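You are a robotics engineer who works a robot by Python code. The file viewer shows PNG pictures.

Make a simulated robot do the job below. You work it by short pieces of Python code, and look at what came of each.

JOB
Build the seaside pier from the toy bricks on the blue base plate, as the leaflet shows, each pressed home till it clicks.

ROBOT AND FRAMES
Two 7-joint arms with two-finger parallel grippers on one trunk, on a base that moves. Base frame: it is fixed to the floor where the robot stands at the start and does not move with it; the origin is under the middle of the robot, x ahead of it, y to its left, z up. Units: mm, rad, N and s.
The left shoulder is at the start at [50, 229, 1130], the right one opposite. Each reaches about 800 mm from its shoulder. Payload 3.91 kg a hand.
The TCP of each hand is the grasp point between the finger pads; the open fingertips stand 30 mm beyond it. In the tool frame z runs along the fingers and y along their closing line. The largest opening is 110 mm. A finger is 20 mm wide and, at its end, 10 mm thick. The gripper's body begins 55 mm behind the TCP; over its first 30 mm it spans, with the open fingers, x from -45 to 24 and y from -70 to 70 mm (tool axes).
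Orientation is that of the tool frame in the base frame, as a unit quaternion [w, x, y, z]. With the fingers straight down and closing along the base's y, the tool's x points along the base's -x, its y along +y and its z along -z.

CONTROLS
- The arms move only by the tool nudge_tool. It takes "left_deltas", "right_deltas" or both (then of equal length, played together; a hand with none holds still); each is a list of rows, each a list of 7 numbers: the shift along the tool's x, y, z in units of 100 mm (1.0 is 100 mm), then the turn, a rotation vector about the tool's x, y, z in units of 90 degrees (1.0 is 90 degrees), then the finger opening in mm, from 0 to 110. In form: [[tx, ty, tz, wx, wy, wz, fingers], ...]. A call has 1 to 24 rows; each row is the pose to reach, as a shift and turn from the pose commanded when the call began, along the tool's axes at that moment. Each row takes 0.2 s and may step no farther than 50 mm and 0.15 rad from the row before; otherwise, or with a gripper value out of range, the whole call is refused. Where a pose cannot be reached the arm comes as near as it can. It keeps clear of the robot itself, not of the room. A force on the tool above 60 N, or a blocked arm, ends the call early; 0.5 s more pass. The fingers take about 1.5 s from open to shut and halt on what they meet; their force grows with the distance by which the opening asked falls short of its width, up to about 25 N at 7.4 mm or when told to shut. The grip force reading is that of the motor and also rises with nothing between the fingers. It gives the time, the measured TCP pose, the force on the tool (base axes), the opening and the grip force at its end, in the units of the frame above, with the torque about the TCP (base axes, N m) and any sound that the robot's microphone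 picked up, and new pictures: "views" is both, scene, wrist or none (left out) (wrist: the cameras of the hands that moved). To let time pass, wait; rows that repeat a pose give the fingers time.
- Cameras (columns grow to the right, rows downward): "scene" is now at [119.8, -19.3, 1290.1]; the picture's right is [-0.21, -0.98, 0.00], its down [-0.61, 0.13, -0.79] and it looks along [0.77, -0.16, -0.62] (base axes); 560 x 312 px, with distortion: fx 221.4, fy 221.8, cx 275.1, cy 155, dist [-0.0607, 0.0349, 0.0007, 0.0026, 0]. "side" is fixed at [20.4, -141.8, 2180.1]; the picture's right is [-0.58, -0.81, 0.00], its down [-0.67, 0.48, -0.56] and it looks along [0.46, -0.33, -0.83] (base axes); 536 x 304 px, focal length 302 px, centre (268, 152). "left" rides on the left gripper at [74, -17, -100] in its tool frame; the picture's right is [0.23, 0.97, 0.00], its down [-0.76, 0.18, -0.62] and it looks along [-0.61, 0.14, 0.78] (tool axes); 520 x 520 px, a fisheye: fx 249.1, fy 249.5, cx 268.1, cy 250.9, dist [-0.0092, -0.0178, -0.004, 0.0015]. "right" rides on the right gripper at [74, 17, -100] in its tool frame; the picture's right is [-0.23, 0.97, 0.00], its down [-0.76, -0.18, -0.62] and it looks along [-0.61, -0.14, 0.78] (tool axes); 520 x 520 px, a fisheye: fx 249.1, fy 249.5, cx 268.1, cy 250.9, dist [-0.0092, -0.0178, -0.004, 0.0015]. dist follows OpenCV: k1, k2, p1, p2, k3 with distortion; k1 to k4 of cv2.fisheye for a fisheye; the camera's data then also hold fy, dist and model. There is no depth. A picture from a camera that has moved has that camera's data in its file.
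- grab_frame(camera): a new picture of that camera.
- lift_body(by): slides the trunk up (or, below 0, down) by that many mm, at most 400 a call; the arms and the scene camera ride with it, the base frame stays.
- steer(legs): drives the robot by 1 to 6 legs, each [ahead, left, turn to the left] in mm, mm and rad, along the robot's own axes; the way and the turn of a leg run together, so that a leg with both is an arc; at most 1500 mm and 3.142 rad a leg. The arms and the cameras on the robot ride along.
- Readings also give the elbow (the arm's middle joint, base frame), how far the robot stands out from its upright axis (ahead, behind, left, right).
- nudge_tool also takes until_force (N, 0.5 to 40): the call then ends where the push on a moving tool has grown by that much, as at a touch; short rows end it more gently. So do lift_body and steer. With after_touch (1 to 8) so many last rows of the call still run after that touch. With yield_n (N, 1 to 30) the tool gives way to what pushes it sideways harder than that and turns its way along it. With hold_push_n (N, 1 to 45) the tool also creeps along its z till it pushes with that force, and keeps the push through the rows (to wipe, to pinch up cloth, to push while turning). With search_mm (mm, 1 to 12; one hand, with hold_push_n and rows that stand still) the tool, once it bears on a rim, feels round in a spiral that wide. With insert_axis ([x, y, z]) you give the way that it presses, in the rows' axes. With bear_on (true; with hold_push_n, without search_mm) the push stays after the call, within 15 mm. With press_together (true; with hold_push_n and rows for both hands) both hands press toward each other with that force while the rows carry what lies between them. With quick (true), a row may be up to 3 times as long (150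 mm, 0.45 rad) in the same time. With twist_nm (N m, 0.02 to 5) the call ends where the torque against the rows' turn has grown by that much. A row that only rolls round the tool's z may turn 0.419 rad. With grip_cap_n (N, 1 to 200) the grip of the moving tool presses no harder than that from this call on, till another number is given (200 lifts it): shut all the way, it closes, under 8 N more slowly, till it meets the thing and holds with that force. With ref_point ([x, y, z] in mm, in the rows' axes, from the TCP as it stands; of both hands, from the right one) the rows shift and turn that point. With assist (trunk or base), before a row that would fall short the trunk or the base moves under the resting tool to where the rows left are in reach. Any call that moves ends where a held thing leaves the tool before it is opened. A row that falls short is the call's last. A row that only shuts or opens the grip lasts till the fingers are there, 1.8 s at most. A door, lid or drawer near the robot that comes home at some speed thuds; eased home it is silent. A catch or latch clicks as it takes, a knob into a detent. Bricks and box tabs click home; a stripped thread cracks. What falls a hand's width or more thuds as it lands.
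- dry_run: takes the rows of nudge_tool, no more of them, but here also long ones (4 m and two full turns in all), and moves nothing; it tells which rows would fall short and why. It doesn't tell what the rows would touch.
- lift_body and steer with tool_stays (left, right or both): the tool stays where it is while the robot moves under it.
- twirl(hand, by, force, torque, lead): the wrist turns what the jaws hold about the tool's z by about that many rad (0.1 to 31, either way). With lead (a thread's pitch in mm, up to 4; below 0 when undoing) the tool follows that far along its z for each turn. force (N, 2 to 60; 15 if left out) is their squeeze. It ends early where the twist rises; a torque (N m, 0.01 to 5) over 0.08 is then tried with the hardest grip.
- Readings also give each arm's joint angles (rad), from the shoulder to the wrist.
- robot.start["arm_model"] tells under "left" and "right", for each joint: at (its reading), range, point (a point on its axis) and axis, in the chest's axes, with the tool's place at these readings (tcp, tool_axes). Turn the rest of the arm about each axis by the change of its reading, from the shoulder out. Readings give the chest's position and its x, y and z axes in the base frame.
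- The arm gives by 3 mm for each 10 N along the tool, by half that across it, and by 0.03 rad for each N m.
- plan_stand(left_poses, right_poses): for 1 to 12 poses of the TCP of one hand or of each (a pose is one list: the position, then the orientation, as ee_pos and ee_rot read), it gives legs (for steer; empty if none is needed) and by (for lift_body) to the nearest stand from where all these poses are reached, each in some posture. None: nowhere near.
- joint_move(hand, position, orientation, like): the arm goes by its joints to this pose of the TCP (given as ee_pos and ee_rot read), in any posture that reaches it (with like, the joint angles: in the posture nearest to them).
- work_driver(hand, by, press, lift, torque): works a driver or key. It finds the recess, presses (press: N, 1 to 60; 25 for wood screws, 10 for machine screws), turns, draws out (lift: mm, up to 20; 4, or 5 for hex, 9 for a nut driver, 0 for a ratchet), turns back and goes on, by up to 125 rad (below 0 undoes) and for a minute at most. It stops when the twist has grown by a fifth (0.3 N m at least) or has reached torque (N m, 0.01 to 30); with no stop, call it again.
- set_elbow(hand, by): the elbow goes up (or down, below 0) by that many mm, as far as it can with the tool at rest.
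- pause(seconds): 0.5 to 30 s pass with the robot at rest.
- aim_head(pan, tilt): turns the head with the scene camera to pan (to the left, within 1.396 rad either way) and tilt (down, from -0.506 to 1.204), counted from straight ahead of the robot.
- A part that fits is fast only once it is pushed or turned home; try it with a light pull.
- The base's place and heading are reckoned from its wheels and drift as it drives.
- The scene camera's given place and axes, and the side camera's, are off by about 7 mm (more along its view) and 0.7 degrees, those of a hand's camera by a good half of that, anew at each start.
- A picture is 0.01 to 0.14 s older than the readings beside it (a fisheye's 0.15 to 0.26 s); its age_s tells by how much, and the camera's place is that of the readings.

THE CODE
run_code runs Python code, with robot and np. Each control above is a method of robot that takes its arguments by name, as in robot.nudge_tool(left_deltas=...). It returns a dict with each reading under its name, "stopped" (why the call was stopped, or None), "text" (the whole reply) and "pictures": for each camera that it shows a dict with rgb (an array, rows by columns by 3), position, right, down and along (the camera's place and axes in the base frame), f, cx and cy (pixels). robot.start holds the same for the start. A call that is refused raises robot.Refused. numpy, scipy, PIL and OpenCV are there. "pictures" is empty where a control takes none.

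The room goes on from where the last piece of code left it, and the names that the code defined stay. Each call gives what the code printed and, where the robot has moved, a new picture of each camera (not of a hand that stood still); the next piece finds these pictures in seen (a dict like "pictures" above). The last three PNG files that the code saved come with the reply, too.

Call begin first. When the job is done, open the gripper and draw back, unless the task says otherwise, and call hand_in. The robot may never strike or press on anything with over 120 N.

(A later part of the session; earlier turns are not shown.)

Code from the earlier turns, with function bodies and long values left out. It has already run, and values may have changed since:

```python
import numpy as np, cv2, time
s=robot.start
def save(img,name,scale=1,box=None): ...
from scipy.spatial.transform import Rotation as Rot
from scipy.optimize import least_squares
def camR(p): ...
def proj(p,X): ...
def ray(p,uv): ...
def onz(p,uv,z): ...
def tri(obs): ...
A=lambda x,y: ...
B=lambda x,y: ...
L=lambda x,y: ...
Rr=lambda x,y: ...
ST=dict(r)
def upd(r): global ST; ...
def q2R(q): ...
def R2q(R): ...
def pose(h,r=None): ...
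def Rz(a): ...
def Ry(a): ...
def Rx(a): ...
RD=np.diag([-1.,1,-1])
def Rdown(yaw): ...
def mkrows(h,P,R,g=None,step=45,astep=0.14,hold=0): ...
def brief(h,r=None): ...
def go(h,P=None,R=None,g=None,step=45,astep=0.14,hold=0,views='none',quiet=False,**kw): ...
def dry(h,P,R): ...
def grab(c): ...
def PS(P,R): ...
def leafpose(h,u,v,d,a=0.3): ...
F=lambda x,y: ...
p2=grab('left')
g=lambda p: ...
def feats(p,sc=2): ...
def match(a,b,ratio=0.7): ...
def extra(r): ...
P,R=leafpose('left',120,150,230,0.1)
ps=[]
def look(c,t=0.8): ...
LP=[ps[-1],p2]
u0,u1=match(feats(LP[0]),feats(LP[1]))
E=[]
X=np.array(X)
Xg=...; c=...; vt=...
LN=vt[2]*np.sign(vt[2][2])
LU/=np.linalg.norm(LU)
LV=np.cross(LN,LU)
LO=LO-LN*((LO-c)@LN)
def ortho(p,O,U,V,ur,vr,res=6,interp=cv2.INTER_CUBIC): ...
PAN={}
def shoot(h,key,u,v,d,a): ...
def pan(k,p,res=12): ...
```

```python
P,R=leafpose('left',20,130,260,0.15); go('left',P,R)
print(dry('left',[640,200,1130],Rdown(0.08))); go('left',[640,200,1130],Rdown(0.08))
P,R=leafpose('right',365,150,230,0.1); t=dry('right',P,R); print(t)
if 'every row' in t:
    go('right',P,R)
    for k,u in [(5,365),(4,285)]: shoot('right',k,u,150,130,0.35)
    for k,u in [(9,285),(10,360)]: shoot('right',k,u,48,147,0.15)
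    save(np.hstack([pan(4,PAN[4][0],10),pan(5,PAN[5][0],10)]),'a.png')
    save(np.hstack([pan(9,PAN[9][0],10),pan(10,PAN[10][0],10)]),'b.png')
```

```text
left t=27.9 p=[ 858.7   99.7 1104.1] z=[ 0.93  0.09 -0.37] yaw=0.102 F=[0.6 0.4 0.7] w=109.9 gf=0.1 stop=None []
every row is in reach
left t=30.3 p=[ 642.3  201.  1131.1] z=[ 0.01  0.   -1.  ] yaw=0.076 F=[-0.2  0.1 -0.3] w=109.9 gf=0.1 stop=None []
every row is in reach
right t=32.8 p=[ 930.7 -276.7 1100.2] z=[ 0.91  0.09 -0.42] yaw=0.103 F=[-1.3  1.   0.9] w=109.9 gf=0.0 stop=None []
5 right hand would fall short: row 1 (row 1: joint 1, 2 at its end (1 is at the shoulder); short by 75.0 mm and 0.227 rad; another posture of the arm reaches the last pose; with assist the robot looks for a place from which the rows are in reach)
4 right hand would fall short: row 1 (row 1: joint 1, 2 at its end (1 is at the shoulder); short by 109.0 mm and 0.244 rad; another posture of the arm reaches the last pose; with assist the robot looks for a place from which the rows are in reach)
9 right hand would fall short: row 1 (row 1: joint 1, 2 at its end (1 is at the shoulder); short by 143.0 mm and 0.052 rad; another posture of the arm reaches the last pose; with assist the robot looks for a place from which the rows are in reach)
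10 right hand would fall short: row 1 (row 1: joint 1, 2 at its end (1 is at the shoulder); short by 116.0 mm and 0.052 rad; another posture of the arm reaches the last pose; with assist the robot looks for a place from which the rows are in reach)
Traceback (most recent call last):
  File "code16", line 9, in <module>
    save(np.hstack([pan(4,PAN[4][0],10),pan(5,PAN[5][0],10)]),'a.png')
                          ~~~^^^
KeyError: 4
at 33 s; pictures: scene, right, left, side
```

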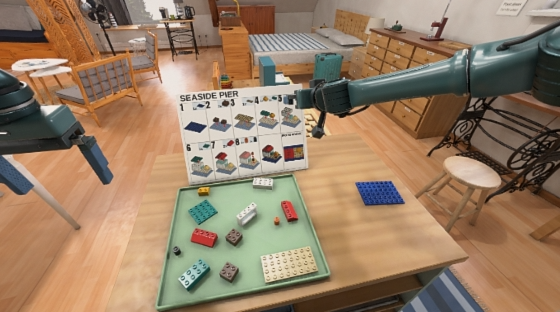

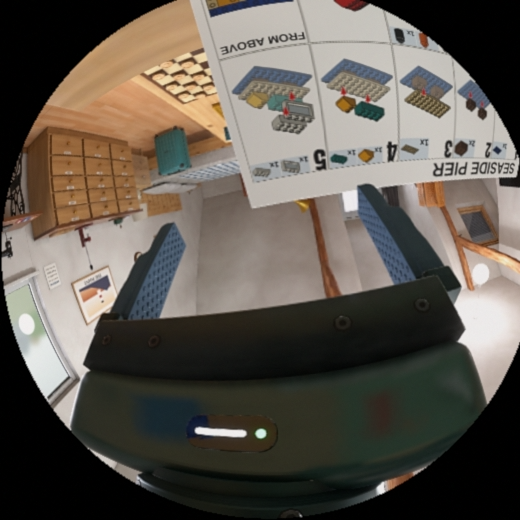

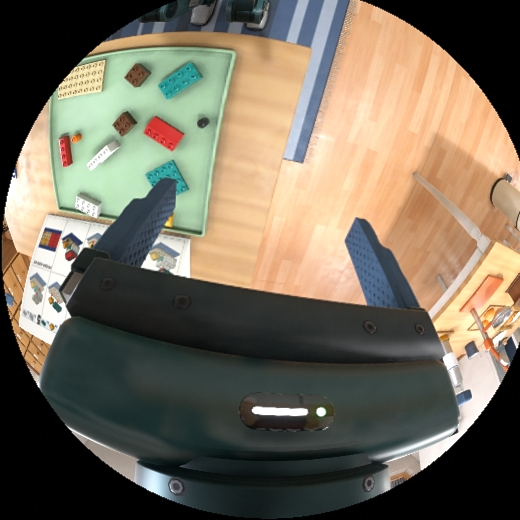

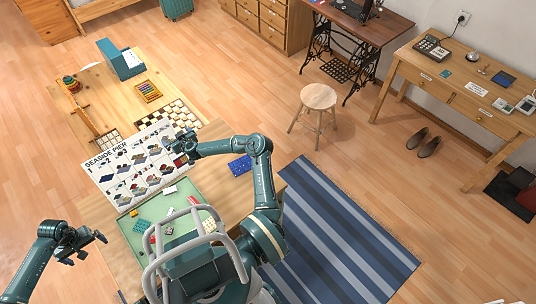

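```python
AM=s['arm_model']
def fk(h,q):
    m=AM[h]; R=np.eye(3); t=np.zeros(3); pts=[]
    for i in range(7):
        a=np.array(m['axis'][i]); a=a/np.linalg.norm(a); p=np.array(m['point'][i]); pts.append(R@p+t)
        Ri=Rot.from_rotvec(a*(q[i]-m['at'][i])).as_matrix(); ti=p-Ri@p
        t=R@ti+t; R=R@Ri
    return R@np.array(m['tcp'])+t,R@np.array(m['tool_axes']).T,np.array(pts)
def chest(): return np.array(ST['chest position']),np.array(ST['chest axes']).T
def fkw(h,q,ch=None):
    c,C=ch or chest(); p,R,pts=fk(h,q); return C@p+c,C@R,pts@C.T+c
for h in('left','right'):
    q=ST[h+'_joint angles']; print(h,q,fkw(h,q)[0],pose(h)[0],ST[h+'_elbow'])
RNG=np.array(AM['right']['range'])
def ik(h,P,R,q0,ch=None,w=0.02):
    def f(q):
        p,Rr_,_=fkw(h,q,ch)
        return np.r_[(p-P)/10,Rot.from_matrix(Rr_.T@R).as_rotvec()*20,w*(q-q0)]
    r=least_squares(f,np.clip(q0,RNG[:,0]+.06,RNG[:,1]-.06),bounds=(RNG[:,0]+.05,RNG[:,1]-.05))
    return r.x,np.linalg.norm(r.fun[:3])*10,np.linalg.norm(r.fun[3:6])/20
P,R=leafpose('right',365,150,230,0.1)
for q0 in ([1.4,0.4,1.1,1.2,1.2,0.5,1.5],[1.4,0.4,-1.1,1.2,-1.2,0.5,-1.5],[1.0,0.3,0,1.2,0,0,0]):
    q,e1,e2=ik('right',P,R,np.array(q0)); print(q,e1,e2,fkw('right',q)[2][3])
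```

```text
left [2.307, 0.911, -2.18, 1.826, -1.159, 1.482, -2.384] [ 640.51  201.39 1129.09] [ 642.6  201.2 1130.6] [397.8, 377.0, 1339.6]
right [-1.164, 2.539, 0.836, 1.525, -2.623, 0.621, -1.395] [ 930.74 -275.57 1100.54] [ 930.7 -276.7 1100.2] [553.4, -470.3, 1302.1]
[ 0.84 -0.35  0.35  1.49  2.81  1.1   2.84] 4.660428322301585 0.1009875427760872 [ 515.63 -209.87 1029.84]
[ 1.48  0.75 -1.54  1.52 -2.65  0.82 -1.94] 0.00019929210874050548 2.363872698613441e-06 [ 546.77 -504.93 1190.84]
[ 0.76  0.12 -0.12  1.52  0.09 -1.12  0.11] 0.00021923905716277563 1.1518627579260237e-06 [ 521.81 -343.72 1002.15]
at 33 s; pictures: none, as the robot has not moved
```

```python
P=np.array([660,-450,1160.]); R=Rz(0.08)@Ry(-0.7)@RD
print(R[:,2]); t=dry('right',P,R); print(t)
q,e1,e2=ik('right',P,R,np.array([1.48,0.75,-1.54,1.52,-1.6,1.2,-1.5])); print(q,e1,e2,fkw('right',q)[2][3])
if 'every row' in t:
    go('right',P,R); print(ST['right_joint angles'])
    try:
        r=upd(robot.joint_move(hand='right',position=list(P),orientation=R2q(R),like=[float(x) for x in q])); print(brief('right'),extra(r),ST['right_joint angles'])
    except robot.Refused as e: print(e)
```

```text
[ 0.64  0.05 -0.76]
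every row is in reach
[ 1.69  1.64 -1.32  2.27 -1.75  1.29 -2.49] 0.0002602356967347561 1.427494924344399e-06 [ 312.72 -637.57 1215.77]
right t=35.2 p=[ 660.4 -451.9 1157.7] z=[ 0.65  0.05 -0.76] yaw=0.075 F=[ 0.7 -0.6 -0.1] w=109.9 gf=0.1 stop=None []
[0.532, 1.892, -0.339, 2.283, -1.66, 0.97, -2.429]
right t=38.0 p=[ 660.9 -450.2 1160.2] z=[ 0.64  0.06 -0.76] yaw=0.077 F=[-1.3 -0.5  0.3] w=109.9 gf=0.1 stop=None [] [1.389, 1.648, -1.011, 2.262, -1.728, 1.286, -2.485]
at 38 s; pictures: scene, right, side
```

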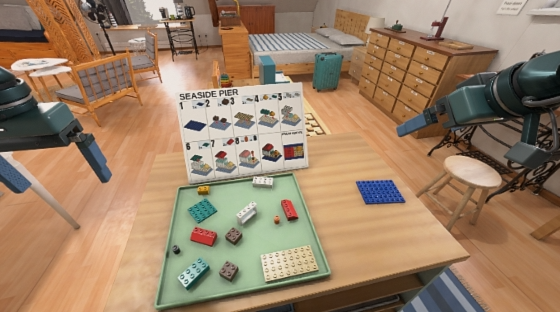

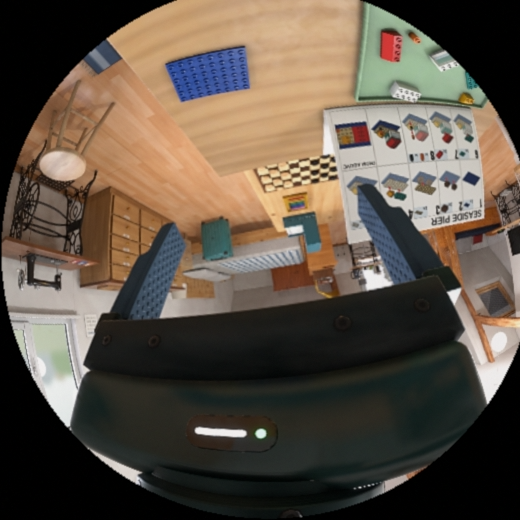

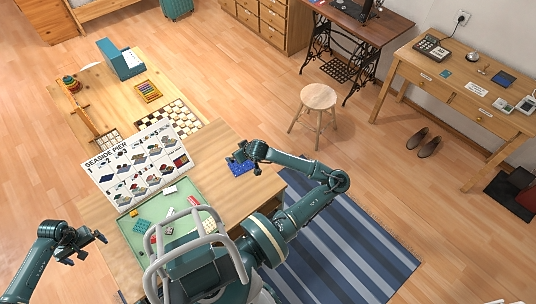

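```python
P,R=leafpose('right',365,150,230,0.1); t=dry('right',P,R); print(t)
if 'every row' in t:
    go('right',P,R); print(ST['right_joint angles'],ST['right_elbow'])
    for k,u in [(5,365),(4,285)]: shoot('right',k,u,150,130,0.35)
    for k,u in [(9,285),(10,360)]: shoot('right',k,u,48,147,0.15)
    save(np.hstack([pan(4,PAN[4][0],10),pan(5,PAN[5][0],10)]),'a.png')
    save(np.hstack([pan(9,PAN[9][0],10),pan(10,PAN[10][0],10)]),'b.png')
```

```text
every row is in reach
right t=40.2 p=[ 931.1 -276.4 1099. ] z=[ 0.91  0.08 -0.41] yaw=0.107 F=[ 0.3 -0.2 -0.2] w=109.9 gf=0.1 stop=None []
[1.246, 0.712, -1.185, 1.532, -2.702, 0.925, -2.161] [545.4, -496.8, 1134.4]
5 right hand would fall short: row 1 (row 1: joint 5 at its end (1 is at the shoulder); short by 37.0 mm and 0.122 rad; another posture of the arm reaches the last pose; with assist the robot looks for a place from which the rows are in reach)
4 right hand would fall short: row 1 (row 1: joint 5 at its end (1 is at the shoulder); short by 38.0 mm and 0.087 rad; another posture of the arm reaches the last pose; with assist the robot looks for a place from which the rows are in reach)
9 right hand would fall short: row 1 (row 1: joint 3, 5 at its end (1 is at the shoulder); short by 37.0 mm and 0.017 rad; another posture of the arm reaches the last pose; with assist the robot looks for a place from which the rows are in reach)
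10 right hand would fall short: row 1 (row 1: joint 5 at its end (1 is at the shoulder); short by 43.0 mm and 0.035 rad; another posture of the arm reaches the last pose; with assist the robot looks for a place from which the rows are in reach)
Traceback (most recent call last):
  File "code19", line 7, in <module>
    save(np.hstack([pan(4,PAN[4][0],10),pan(5,PAN[5][0],10)]),'a.png')
                          ~~~^^^
KeyError: 4
at 40 s; pictures: scene, right, side
```

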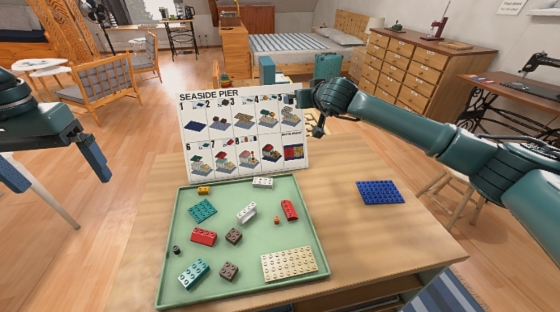

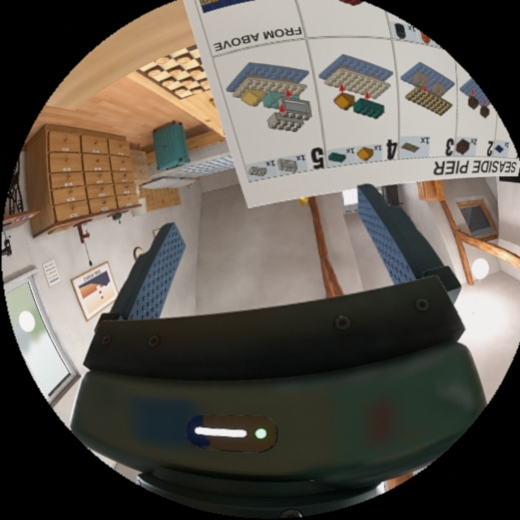

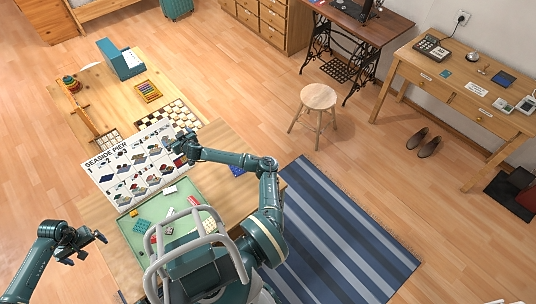

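```python
P=np.array([760,-450,1170.]); R=Rz(0.08)@Ry(-0.95)@RD
t=dry('right',P,R); print(t)
go('right',P,R); q0=np.array(ST['right_joint angles']); print(q0)
q0[4]+=np.pi; q0[5]*=-1; q0[6]+=np.pi
r=upd(robot.joint_move(hand='right',position=list(P),orientation=R2q(R),like=[float(x) for x in q0])); print(brief('right'),extra(r),ST['right_joint angles'])
P,R=leafpose('right',365,150,230,0.1); t=dry('right',P,R); print(t)
if 'every row' in t:
    go('right',P,R); print(ST['right_joint angles'],ST['right_elbow'])
    for k,u in [(5,365),(4,285)]: shoot('right',k,u,150,130,0.35)
    for k,u in [(9,285),(10,360)]: shoot('right',k,u,48,147,0.15)
    save(np.hstack([pan(4,PAN[4][0],10),pan(5,PAN[5][0],10)]),'a.png')
    save(np.hstack([pan(9,PAN[9][0],10),pan(10,PAN[10][0],10)]),'b.png')
```

```text
every row is in reach
right t=41.9 p=[ 758.7 -449.4 1171.5] z=[ 0.81  0.07 -0.58] yaw=0.085 F=[ 0.  -0.4  0. ] w=109.9 gf=0.1 stop=None []
[ 1.31  1.47 -1.04  2.07 -2.03  1.04 -2.45]
right t=46.5 p=[ 759.5 -450.5 1169.3] z=[ 0.81  0.07 -0.58] yaw=0.073 F=[ 0.5 -0.5 -0.5] w=109.9 gf=0.1 stop=None [] [1.189, 1.452, -0.908, 2.063, 1.107, -1.058, 0.684]
every row is in reach
right t=48.1 p=[ 930.5 -276.  1099.8] z=[ 0.9   0.09 -0.42] yaw=0.115 F=[-0.1  0.2  0. ] w=109.9 gf=0.0 stop=None []
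[1.206, 0.689, -1.112, 1.522, 0.443, -0.942, 0.916] [543.5, -495.4, 1124.8]
5 right t=49.7 p=[1008.8 -270.2 1080.9] z=[ 0.98  0.09 -0.17] yaw=0.079 F=[-0.1  0.3 -0.3] w=109.9 gf=0.1 stop=None
4 right t=51.3 p=[1000.9 -188.3 1079.3] z=[ 0.98  0.1  -0.17] yaw=0.077 F=[-0.5  0.3 -0.2] w=109.9 gf=0.0 stop=None
9 right t=53.1 p=[ 944.1 -195.6  977.5] z=[ 0.93  0.08 -0.37] yaw=0.109 F=[-0.2 -0.3 -0.8] w=109.9 gf=0.1 stop=None
10 right t=54.7 p=[ 948.1 -268.5  974.4] z=[ 0.93  0.09 -0.36] yaw=0.097 F=[0.7 0.  0.6] w=109.9 gf=0.1 stop=None
at 55 s; pictures: scene, right, side, a.png, b.png
```

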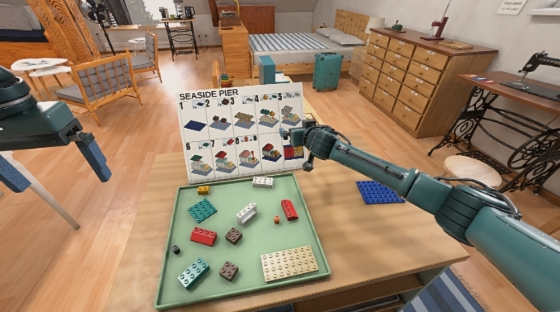

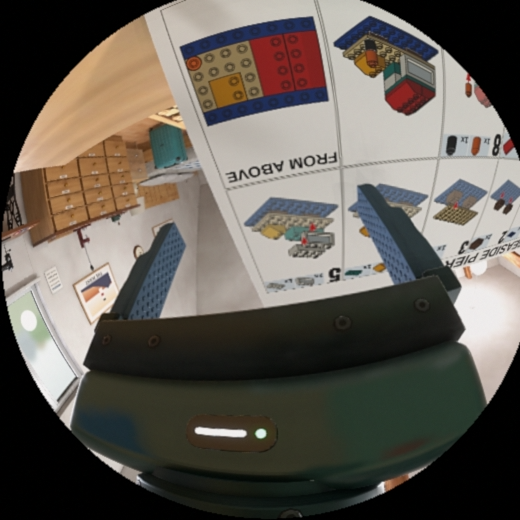

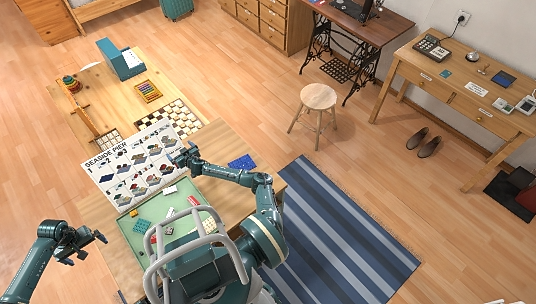

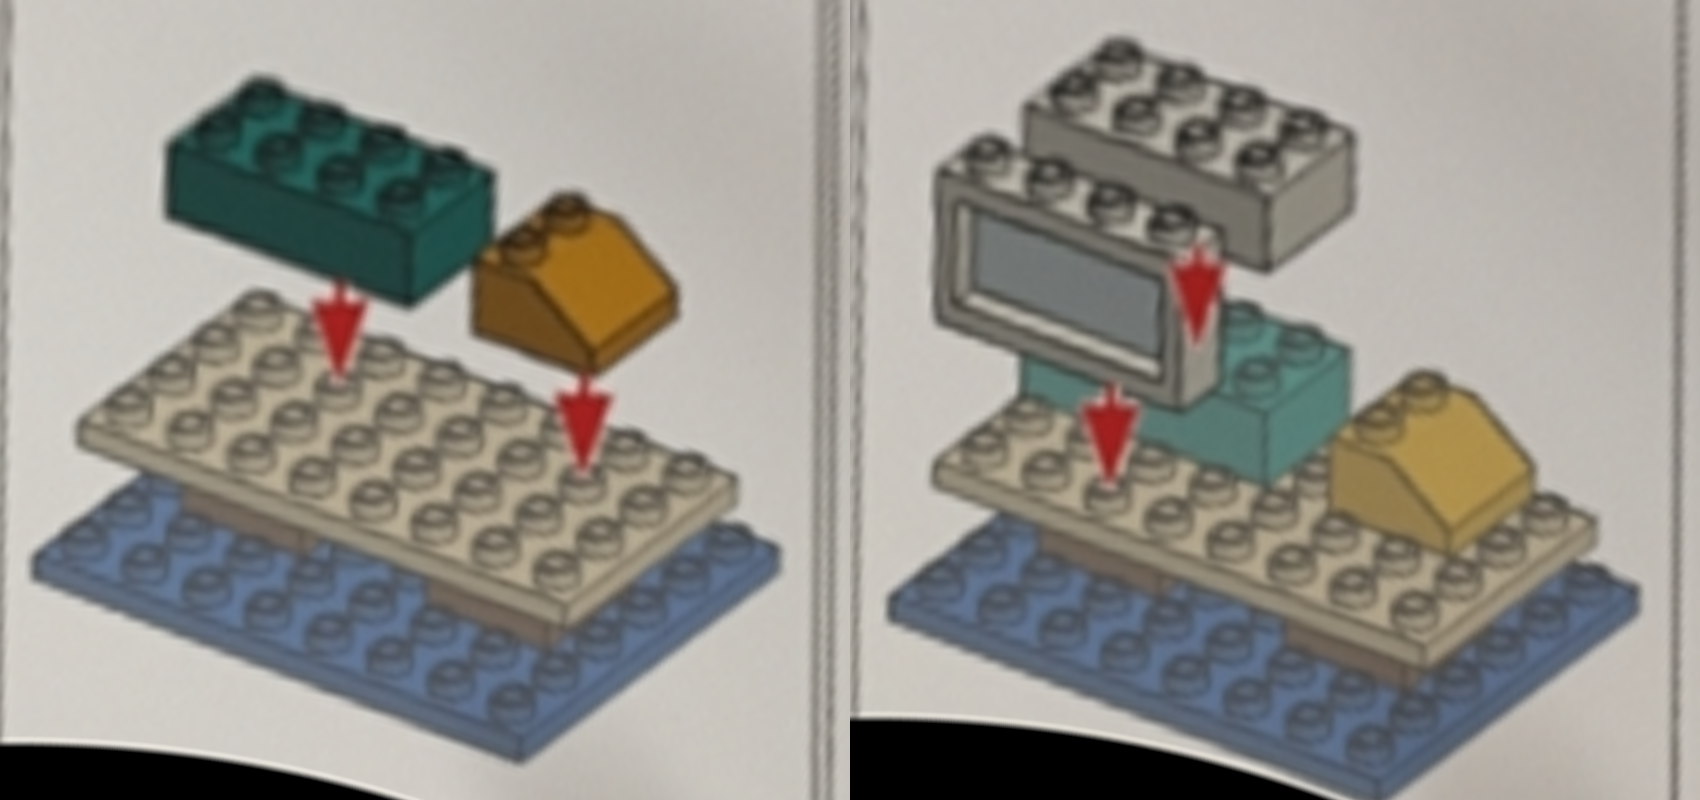

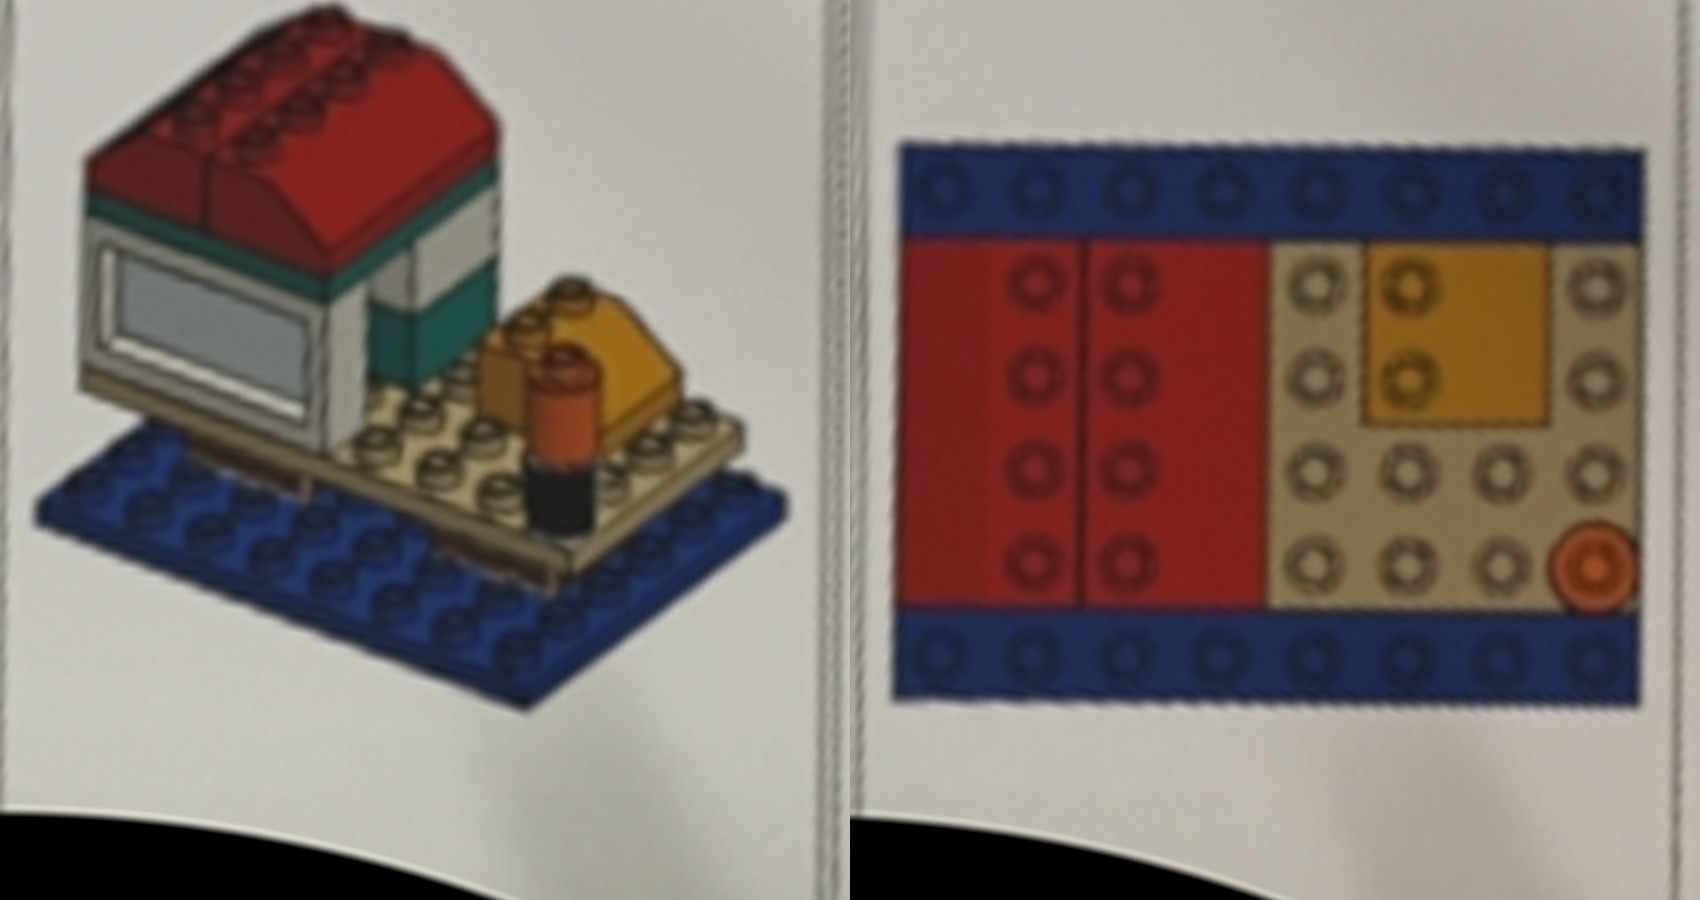

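```python
P,R=leafpose('right',400,120,260,0.1); go('right',P,R)
P=[770,-490,1000]; R=Rdown(0.08); t=dry('right',P,R); print(t)
if 'every row' in t:
    go('right',P,R); print(ST['right_joint angles'],ST['right_elbow'])
    go('right',[790,-510,920],R); p=look('right'); print(ST['right_joint angles'],ST['right_elbow'])
    save(p['rgb'],'a.png',3,(100,0,440,300))
    EX=np.array([1.,0,0]);EY=np.array([0,1.,0]);EZ=np.array([0,0,1.])
    def top(p,c,z,half=(90,80),res=6): return ortho(p,np.array([c[0],c[1],z]),-EY,EX,(-half[0],half[0]),(-half[1],half[1]),res)
    save(top(p,(790,-510),835),'b.png')
```

```text
right t=55.9 p=[ 895.3 -315.7 1089.2] z=[ 0.91  0.09 -0.41] yaw=0.087 F=[ 0.  -0.2  0.4] w=109.9 gf=0.0 stop=None []
every row is in reach
right t=58.1 p=[ 771.3 -491.4  999.6] z=[-0.  0. -1.] yaw=0.074 F=[ 0.6 -0.3  0.2] w=109.9 gf=0.2 stop=None []
[1.244, 1.023, -1.122, 1.328, 1.37, -1.689, 0.258] [483.1, -568.9, 1157.3]
right t=58.9 p=[ 789.8 -509.3  921.8] z=[-0. -0. -1.] yaw=0.084 F=[ 0.1  0.5 -1. ] w=109.9 gf=0.0 stop=None []
[1.171, 0.949, -1.204, 1.129, 1.342, -1.506, 0.14] [492.3, -555.8, 1138.8]
at 60 s; pictures: scene, right, side, a.png, b.png
```

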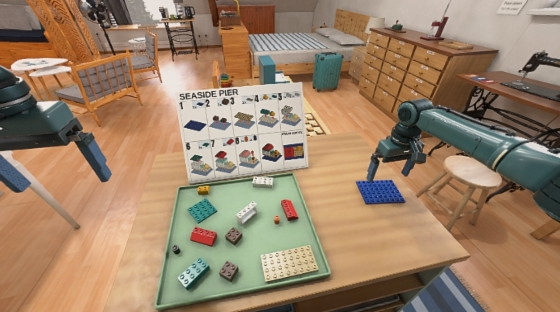

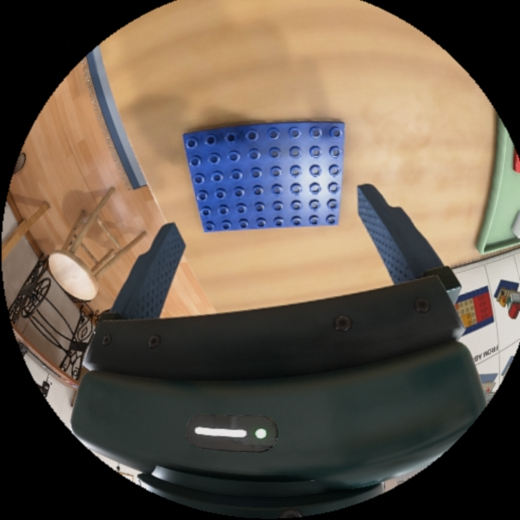

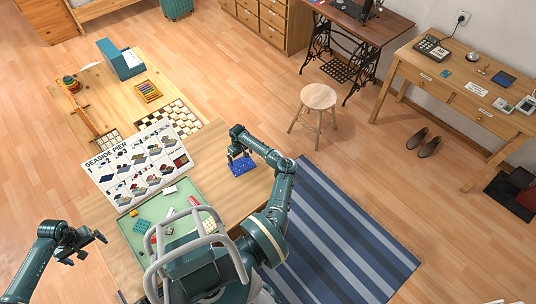

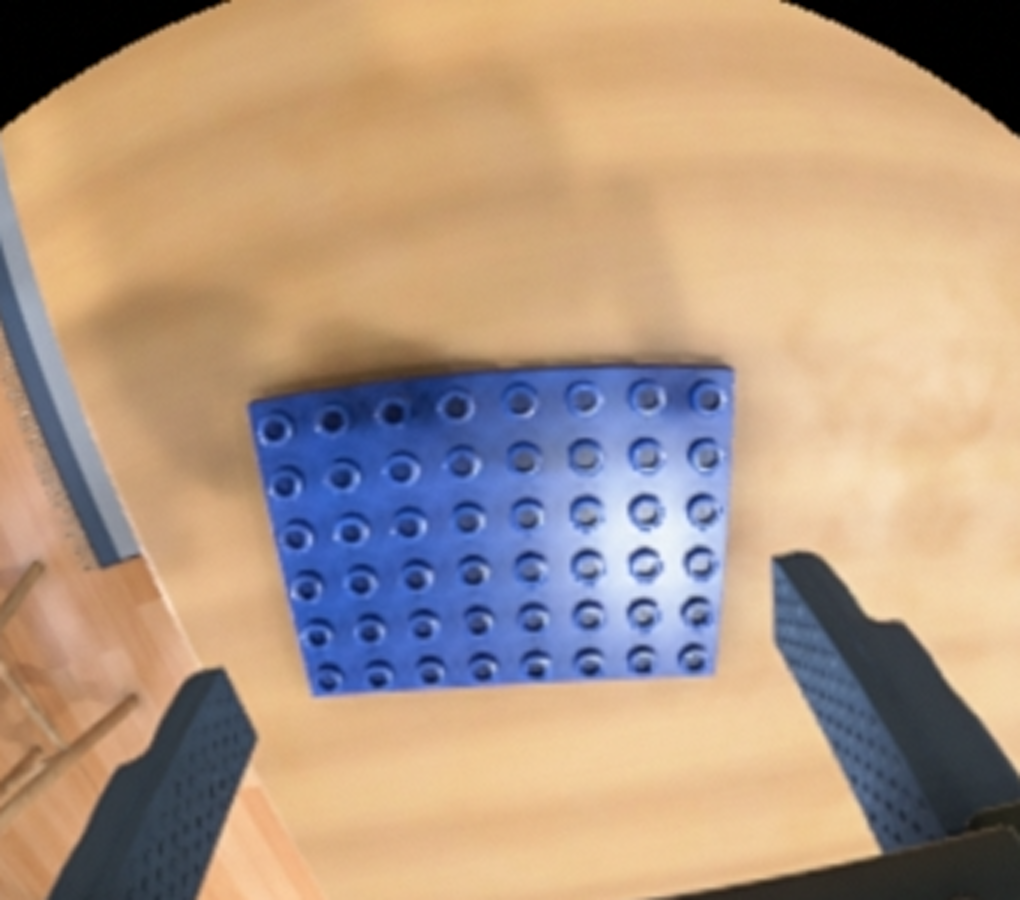

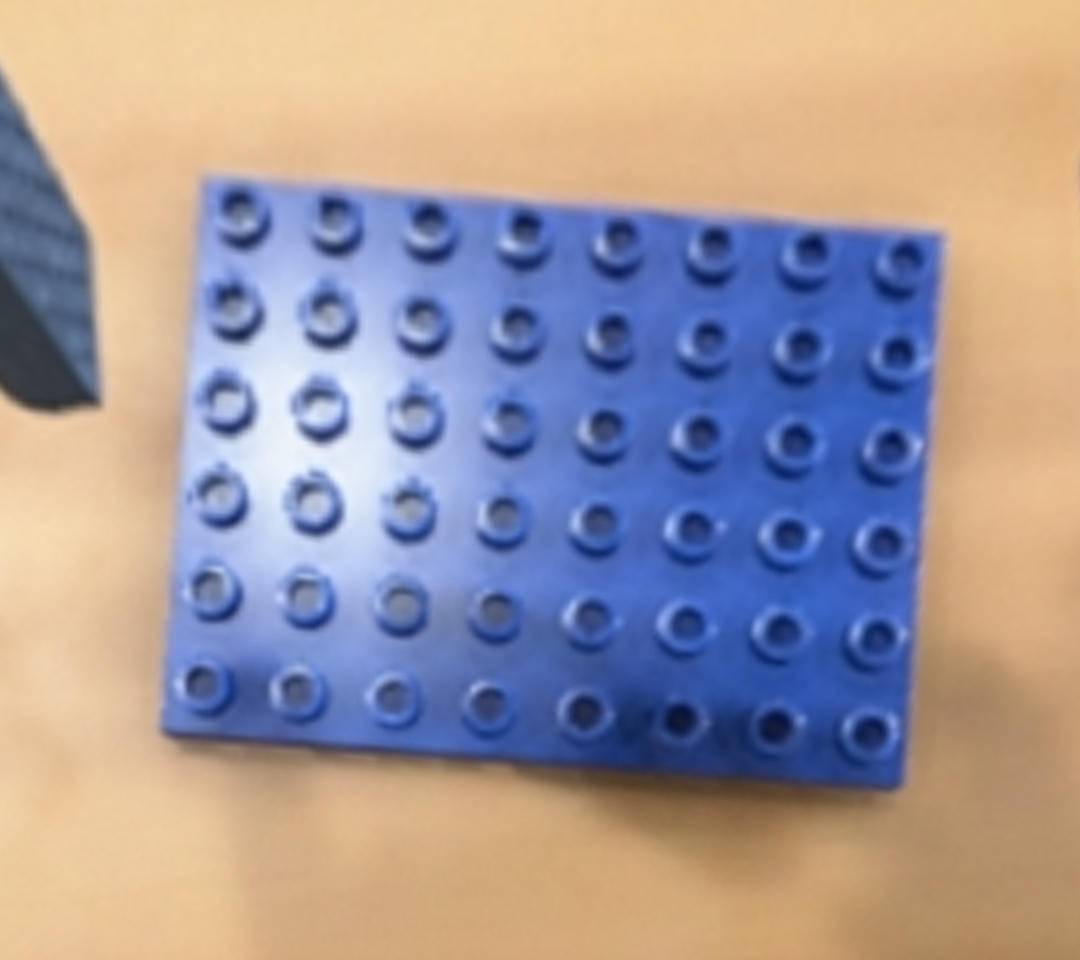

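```python
go('right',[720,-470,1020],Rdown(0.08))
go('left',[520,200,1130],Rdown(0.08))
r=upd(robot.steer(legs=[[0,0,0.5]],tool_stays='right')); print(r['text'])
```

```text
right t=60.7 p=[ 720.6 -470.9 1020.5] z=[ 0.01 -0.   -1.  ] yaw=0.084 F=[-0.4 -0.2 -0.4] w=109.9 gf=0.1 stop=None []
left t=62.0 p=[ 519.7  202.  1131.6] z=[-0.    0.01 -1.  ] yaw=0.084 F=[-0.1  0.3  0.5] w=109.9 gf=0.1 stop=None []
time_s: 66.6
left_ee_pos: [335.1, 305.3, 1131.7]
left_ee_rot: [0.0, -0.288, 0.958, 0.002]
left_contact_force: [-0.3, 0.0, 0.3]
left_torque: [0.0, -0.01, 0.0]
left_grip_width: 109.9
left_grasp_force: 0.1
left_joint angles: [2.436, 1.246, -2.086, 2.271, -1.176, 1.655, -2.164]
left_elbow: [52.3, 400.9, 1290.1]
right_ee_pos: [720.6, -468.8, 1019.9]
right_ee_rot: [0.004, -0.043, 0.999, 0.001]
right_contact_force: [-0.6, 0.1, -0.2]
right_torque: [-0.02, 0.0, 0.03]
right_grip_width: 109.9
right_grasp_force: 0.0
right_joint angles: [1.136, 2.094, -1.34, 1.916, 1.723, -1.351, 0.325]
right_elbow: [443.2, -570.3, 1269.9]
trunk travel left (down, up): [-428.0, 75.0]
robot x, y, heading: [223.3, -106.4, 0.579]
stands out: [363.0, 295.0, 584.0, 644.0]
chest position: [226.0, -104.1, 1208.4]
chest axes: [[0.8363, 0.5483, 0.0], [-0.5483, 0.8363, 0.0001], [0.0001, -0.0001, 1.0]]
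head pan, tilt: [-0.201, 0.67]
stops so far: 1
at 67 s; pictures: scene, right, left, side
```

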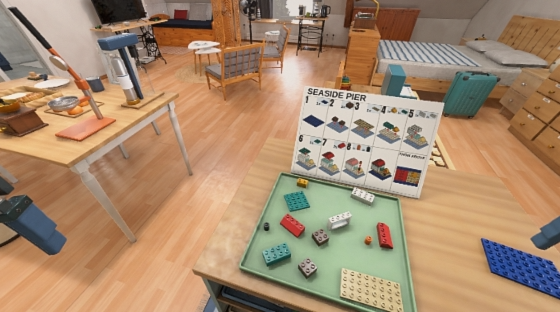

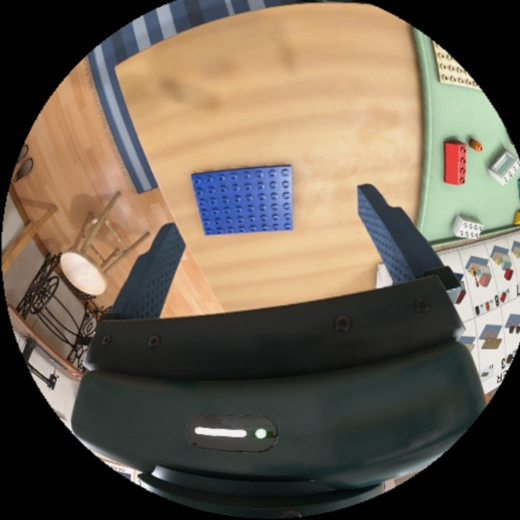

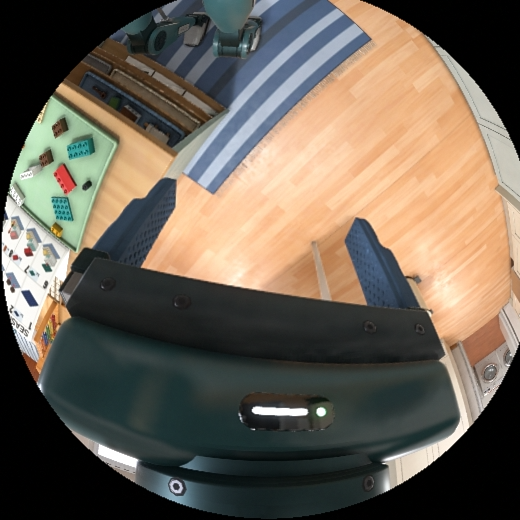

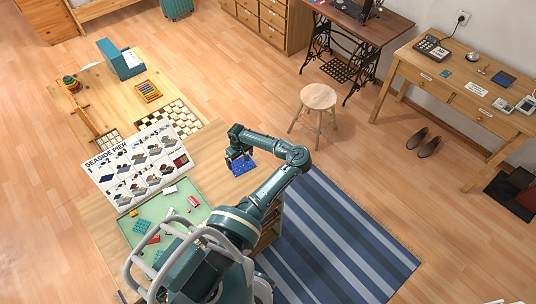

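```python
r=upd(robot.aim_head(pan=-0.95,tilt=0.8))
PC=np.array([787,-508,833.])
CAL=[]
def calview(yaw,z,tx=0,ty=0,off=(0,0)):
    R=Rz(yaw)@Rx(tx)@Ry(ty)@RD
    P=PC+Rz(yaw)@np.array([off[0],off[1],0])-R[:,2]*(z-833)
    t=dry('right',P,R)
    if 'every row' not in t: print(yaw,z,t); return
    go('right',P,R,quiet=True); CAL.append(look('right')); print(brief('right'),ST['right_joint angles'])
for a in [(0,960),(0,895),(0,905,0,0,(30,20)),(0,915,0.25,0),(0,915,-0.25,0),(0,915,0,-0.35),(0,915,0,0.2),(0.8,905),(1.57,905),(1.57,950,0,0,(-20,0)),(2.3,910),(0.8,930,0,-0.3),(-0.8,905),(-1.57,905),(-1.57,950,0,0,(20,10)),(-2.3,910),(-0.8,930,0,-0.3)]:
    calview(*a)
ims=[p['rgb'][20:280,100:440] for p in CAL]
while len(ims)%4: ims.append(ims[0]*0)
save(np.vstack([np.hstack(ims[i:i+4]) for i in range(0,len(ims),4)]),'a.png')
```

```text
right t=70.0 p=[ 788.  -506.1  960.7] z=[-0.01 -0.   -1.  ] yaw=-0.000 F=[ 0.5 -0.3  0.4] w=109.9 gf=0.0 stop=None [1.089, 1.866, -1.442, 1.536, 1.726, -1.248, 0.232]
right t=71.7 p=[ 786.5 -510.3  896.1] z=[ 0.01  0.   -1.  ] yaw=-0.002 F=[-0.6  0.4  0.4] w=109.9 gf=0.1 stop=None [1.033, 1.796, -1.59, 1.484, 1.759, -1.035, 0.215]
right t=73.1 p=[ 815.5 -487.4  904.1] z=[-0.  0. -1.] yaw=-0.002 F=[ 0.6  0.  -0.3] w=109.9 gf=0.1 stop=None [1.045, 1.702, -1.511, 1.408, 1.723, -1.133, 0.255]
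right t=74.6 p=[ 788.9 -528.5  911.1] z=[ 0.    0.25 -0.97] yaw=0.001 F=[-0.4 -0.4  0. ] w=109.9 gf=0.0 stop=None [1.073, 1.806, -1.639, 1.281, 2.147, -1.103, -0.157]
right t=76.6 p=[ 786.1 -487.6  912.9] z=[-0.01 -0.25 -0.97] yaw=0.001 F=[ 0.6 -0.9 -0.4] w=109.9 gf=0.1 stop=None [1.007, 1.752, -1.473, 1.644, 1.407, -1.232, 0.552]
right t=78.6 p=[ 758.6 -508.9  910.1] z=[ 0.35 -0.01 -0.94] yaw=0.001 F=[ 0.   0.2 -0.7] w=109.9 gf=0.2 stop=None [1.033, 2.04, -1.707, 1.838, 1.452, -0.588, 0.483]
right t=80.6 p=[ 803.5 -507.4  913. ] z=[-0.2   0.   -0.98] yaw=0.000 F=[-0.5  0.1 -0.1] w=109.9 gf=0.0 stop=None [1.023, 1.635, -1.459, 1.229, 1.792, -1.377, 0.127]
right t=82.9 p=[ 786.8 -508.7  905.1] z=[ 0.  0. -1.] yaw=0.799 F=[ 0.6  0.3 -0.2] w=109.9 gf=0.0 stop=None [1.051, 1.799, -1.574, 1.489, 1.747, -1.07, -0.576]
right t=85.3 p=[ 788.2 -507.   904. ] z=[-0. -0. -1.] yaw=1.574 F=[-0.3  0.6 -0.2] w=109.9 gf=0.1 stop=None [1.042, 1.796, -1.566, 1.492, 1.74, -1.075, -1.34]
right t=86.8 p=[ 786.1 -527.3  951.3] z=[-0. -0. -1.] yaw=1.574 F=[0.2 0.3 0.4] w=109.9 gf=0.1 stop=None [1.063, 1.871, -1.475, 1.489, 1.756, -1.199, -1.403]
right t=89.3 p=[ 787.9 -508.8  909.7] z=[ 0. -0. -1.] yaw=2.297 F=[ 0.4  0.  -0.2] w=109.9 gf=0.2 stop=None [1.084, 1.805, -1.581, 1.492, 1.73, -1.1, -2.065]
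right t=92.6 p=[ 766.8 -529.8  926. ] z=[ 0.21  0.22 -0.95] yaw=0.799 F=[-0.8  0.1 -0.5] w=109.9 gf=0.0 stop=None [1.068, 2.004, -1.674, 1.56, 2.098, -0.815, -0.916]
right t=96.2 p=[ 786.4 -507.   906.1] z=[-0. -0. -1.] yaw=-0.797 F=[0.2 0.1 0.6] w=109.9 gf=0.1 stop=None [0.679, 1.815, -1.304, 1.497, 1.847, -0.993, 1.007]
right t=98.7 p=[ 787.6 -507.8  904.3] z=[-0. -0. -1.] yaw=-1.576 F=[0.4 0.8 0.4] w=109.9 gf=0.1 stop=None [0.696, 1.805, -1.321, 1.484, 1.845, -0.993, 1.78]
right t=100.3 p=[ 795.8 -527.5  950.7] z=[ 0. -0. -1.] yaw=-1.568 F=[-0.1 -0.2 -0.4] w=109.9 gf=0.0 stop=None [0.724, 1.861, -1.25, 1.447, 1.873, -1.11, 1.702]
right t=102.7 p=[ 787.8 -509.4  906.9] z=[ 0.    0.01 -1.  ] yaw=-2.299 F=[-1.   0.5  0. ] w=109.9 gf=0.1 stop=None [0.639, 1.819, -1.276, 1.487, 1.873, -0.983, 2.489]
right t=106.0 p=[ 766.8 -487.3  927. ] z=[ 0.2  -0.21 -0.96] yaw=-0.800 F=[ 1.3 -0.2  0.2] w=109.9 gf=0.1 stop=None [0.585, 1.958, -1.253, 1.876, 1.353, -0.846, 1.553]
at 106 s; pictures: scene, right, side, a.png
```

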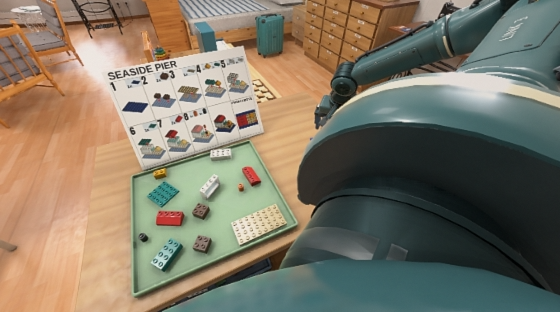

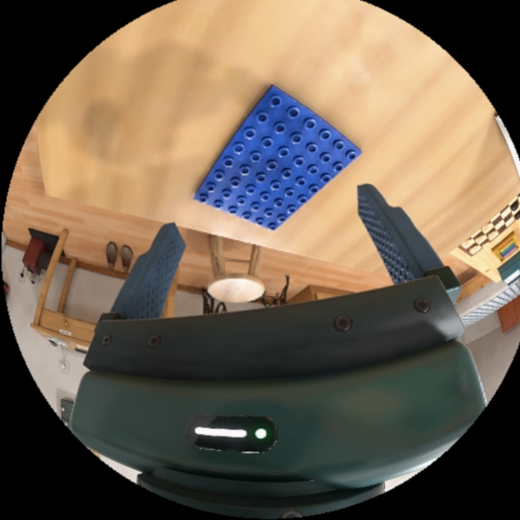

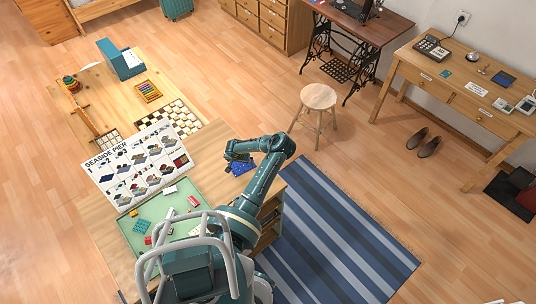

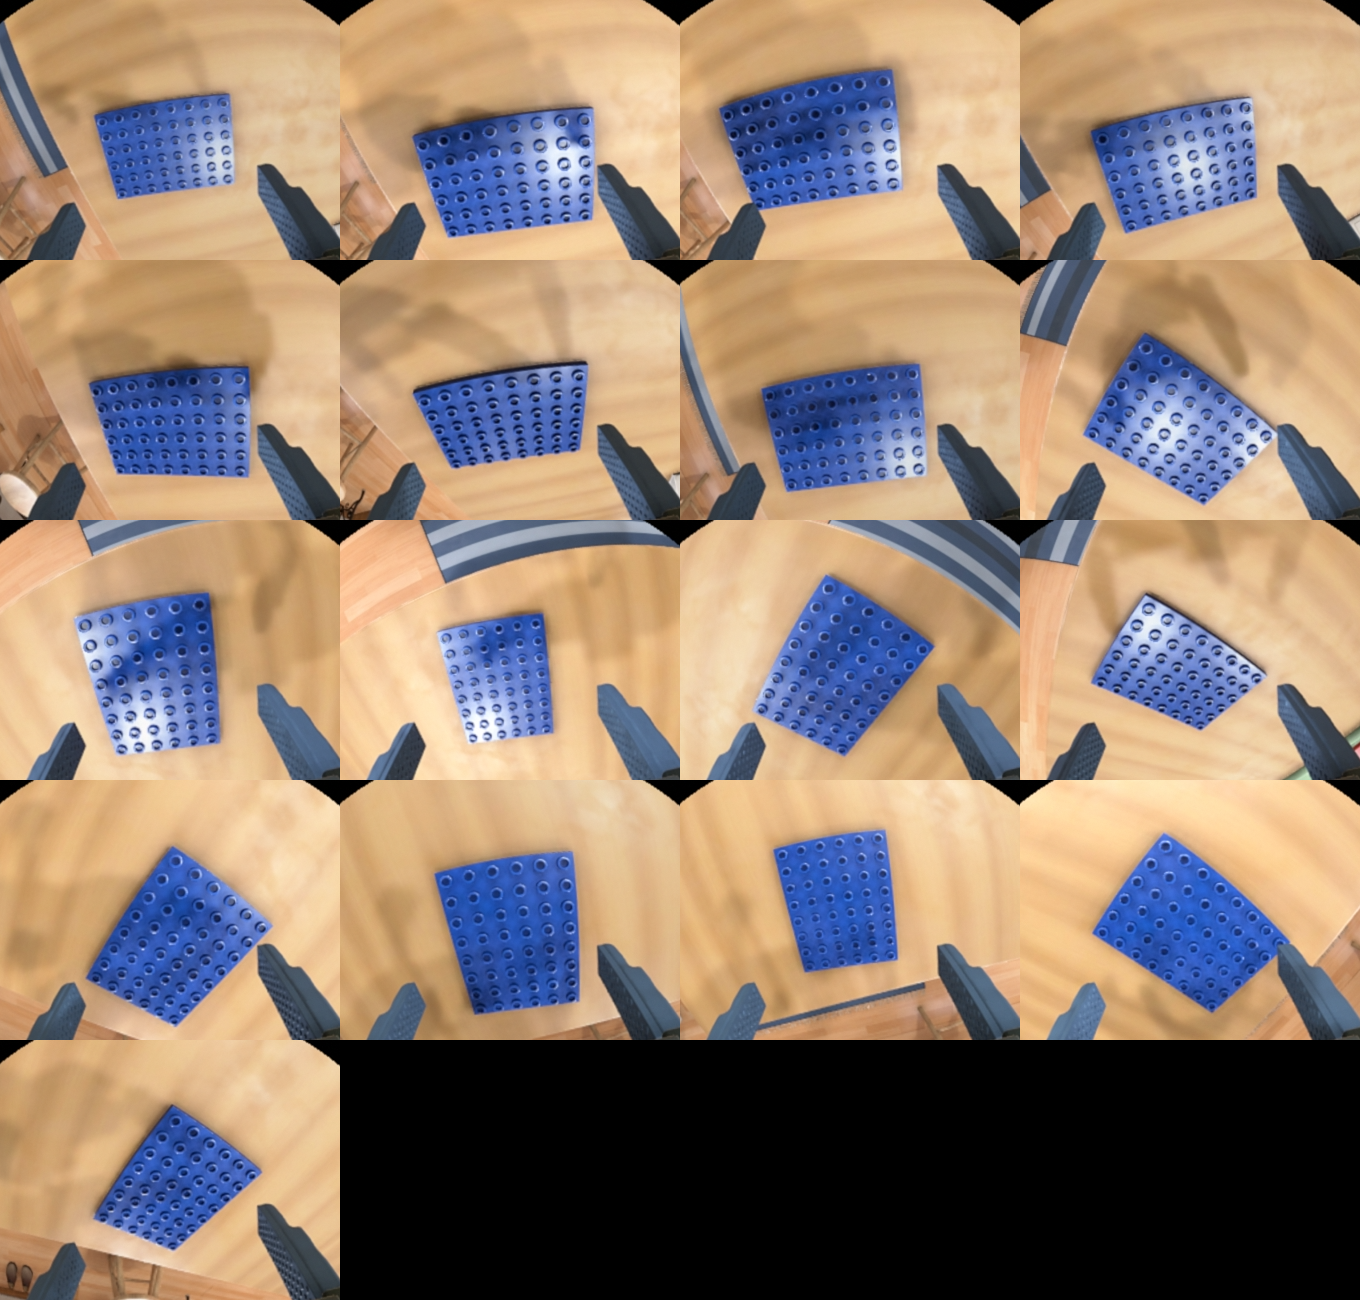

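```python
from scipy.ndimage import map_coordinates, gaussian_filter1d
HE=np.zeros(6)
def cor(p,he=None):
    he=HE if he is None else he
    if p.get('cam')!='right': return p
    q=dict(p); Rc=camR(p); u,_,vt=np.linalg.svd(Rc); Rc=u@vt
    q['position']=p['position']+Rc.T@he[:3]; Rn=Rot.from_rotvec(he[3:6]).as_matrix()@Rc
    q['right'],q['down'],q['along']=Rn; q['cam']='right_c'
    return q
def samp(img,uv,order=1):
    if img.ndim==2: return map_coordinates(img,[uv[...,1],uv[...,0]],order=order,mode='nearest')
    return np.stack([map_coordinates(img[...,c],[uv[...,1],uv[...,0]],order=order,mode='nearest') for c in range(img.shape[2])],-1)
def plate_pts(x,cam):
    # x: cx,cy,ztop,yaw,thick,Lx,Ly ; returns local descriptors
    out=[]; Rm=Rz(x[3]); c=Rm.T@(cam-np.array([x[0],x[1],x[2]]))
    for ax,sg in [(0,1),(0,-1),(1,1),(1,-1)]:
        vis=c[ax]*sg>x[5+ax]/2
        for t in np.linspace(-0.92,0.92,40): out.append((ax,sg,t,float(vis)))
    return np.array(out)
def plate_X(x,d,dt=0):
    ax=d[:,0]; t=d[:,2]+dt
    loc=np.c_[np.where(ax==0,d[:,1],t)*x[5]/2,np.where(ax==1,d[:,1],t)*x[6]/2,-d[:,3]*x[4]]
    return loc@Rz(x[3]).T+x[:3]
def plate_obs(p,x,he,rng):
    q=cor(p,he); d=plate_pts(x,q['position']); uv=proj(q,plate_X(x,d)); tg=proj(q,plate_X(x,d,0.01))-uv
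    n=np.c_[tg[:,1],-tg[:,0]]; n/=np.linalg.norm(n,axis=1)[:,None]
    c=proj(q,x[:3])[0]; n*=np.sign(((uv-c)*n).sum(1))[:,None]
    ts=np.arange(-rng,rng+.01,0.1); im=p['rgb'].astype(float)
    S=samp(im,uv[:,None]+ts[None,:,None]*n[:,None],1)
    ch=S[...,0]-(S[...,2] if rng>4 else 0)
    gr=gaussian_filter1d(ch,6,axis=1,order=1); k=gr.argmax(1); ok=(gr.max(1)>2.0)&(k>3)&(k<len(ts)-4)
    out=samp(im,uv+n*(ts[k]+4)[:,None]); ok&=(out[:,0]-out[:,2]>35)
    return d[ok],(uv+n*ts[k][:,None])[ok],n[ok]
x=np.array([787,-508,835,-0.08,6.4,96,128.]); he=np.zeros(6); bias=0
for rng in (14,7,3,2.5):
    OB=[plate_obs(p,x,he,rng) for p in CAL]
    def f(v):
        rs=[]
        for p,(d,uv,n) in zip(CAL,OB): rs.append(((proj(cor(p,v[7:13]),plate_X(v[:7],d))-uv)*n).sum(1)+v[13])
        return np.r_[np.concatenate(rs),v[13]*2]
    r=least_squares(f,np.r_[x,he,bias],loss='soft_l1',f_scale=0.3,x_scale=[1,1,1,.01,1,1,1,1,1,1,.01,.01,.01,1])
    x,he,bias=r.x[:7],r.x[7:13],r.x[13]; print(rng,x.round(3).tolist(),he[:3],np.degrees(he[3:]),bias,np.median(np.abs(r.fun)),len(r.fun))
J=r.jac; print(np.sqrt(np.diag(np.linalg.inv(J.T@J)))*0.3)
for p,(d,uv,n) in zip(CAL,OB):
    def f1(v):
        xx=x.copy(); xx[:4]+=v
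        return ((proj(cor(p,he),plate_X(xx,d))-uv)*n).sum(1)+bias
    r1=least_squares(f1,np.zeros(4),loss='soft_l1',f_scale=0.3); print(r1.x[:3],round(np.degrees(r1.x[3]),2),np.median(np.abs(r1.fun)).round(2))
```

```text
14 [794.754, -509.413, 826.632, -0.089, 3.086, 96.72, 129.4] [ 3.76 -1.26  1.53] [ 0.19  0.58 -0.67] -0.2659580016168111 0.4026970680145813 2551
7 [794.832, -509.364, 826.779, -0.091, 2.998, 96.844, 129.476] [ 4.2  -1.23  1.4 ] [ 0.21  0.71 -0.73] -0.31041425979168774 0.3594958225006539 2628
3 [794.735, -509.296, 826.875, -0.083, 6.697, 98.699, 131.466] [ 3.38 -1.74 -0.86] [ 0.5   0.42 -0.54] -0.9848302167048498 0.38915183143313214 2366
2.5 [794.735, -509.23, 827.078, -0.079, 7.156, 99.472, 132.342] [ 2.81 -1.53 -1.47] [ 0.49  0.2  -0.36] -1.232247244717394 0.3198753027245218 2306
[0.02 0.02 0.12 0.   0.15 0.23 0.26 0.19 0.14 0.23 0.   0.   0.   0.11]
[ 0.29  0.2  -0.34] 0.02 0.13
[-0.92  0.25  0.35] -0.12 0.13
[-0.13 -1.81  0.  ] 0.01 0.11
[-0.72  0.11  0.18] -0.13 0.16
[ 0.24  0.02 -0.81] 0.06 0.1
[ 0.21 -0.44 -0.11] -0.15 0.12
[ 0.24 -0.12  0.19] 0.02 0.11
[0.27 0.31 0.88] 0.17 0.15
[-0.69 -0.52  0.27] -0.04 0.12
[ 0.32 -0.58  0.54] -0.29 0.3
[ 0.21 -0.27  0.61] -0.09 0.12
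[-0.11 -0.3   0.24] -0.01 0.18
[0.52 0.58 0.26] 0.03 0.11
[-0.19 -0.19 -0.04] -0.04 0.11
[-0.01  0.14  0.04] -0.06 0.08
[-0.48  0.16 -0.08] -0.2 0.1
[0.64 0.36 0.6 ] -0.07 0.24
at 106 s; pictures: none, as the robot has not moved
```

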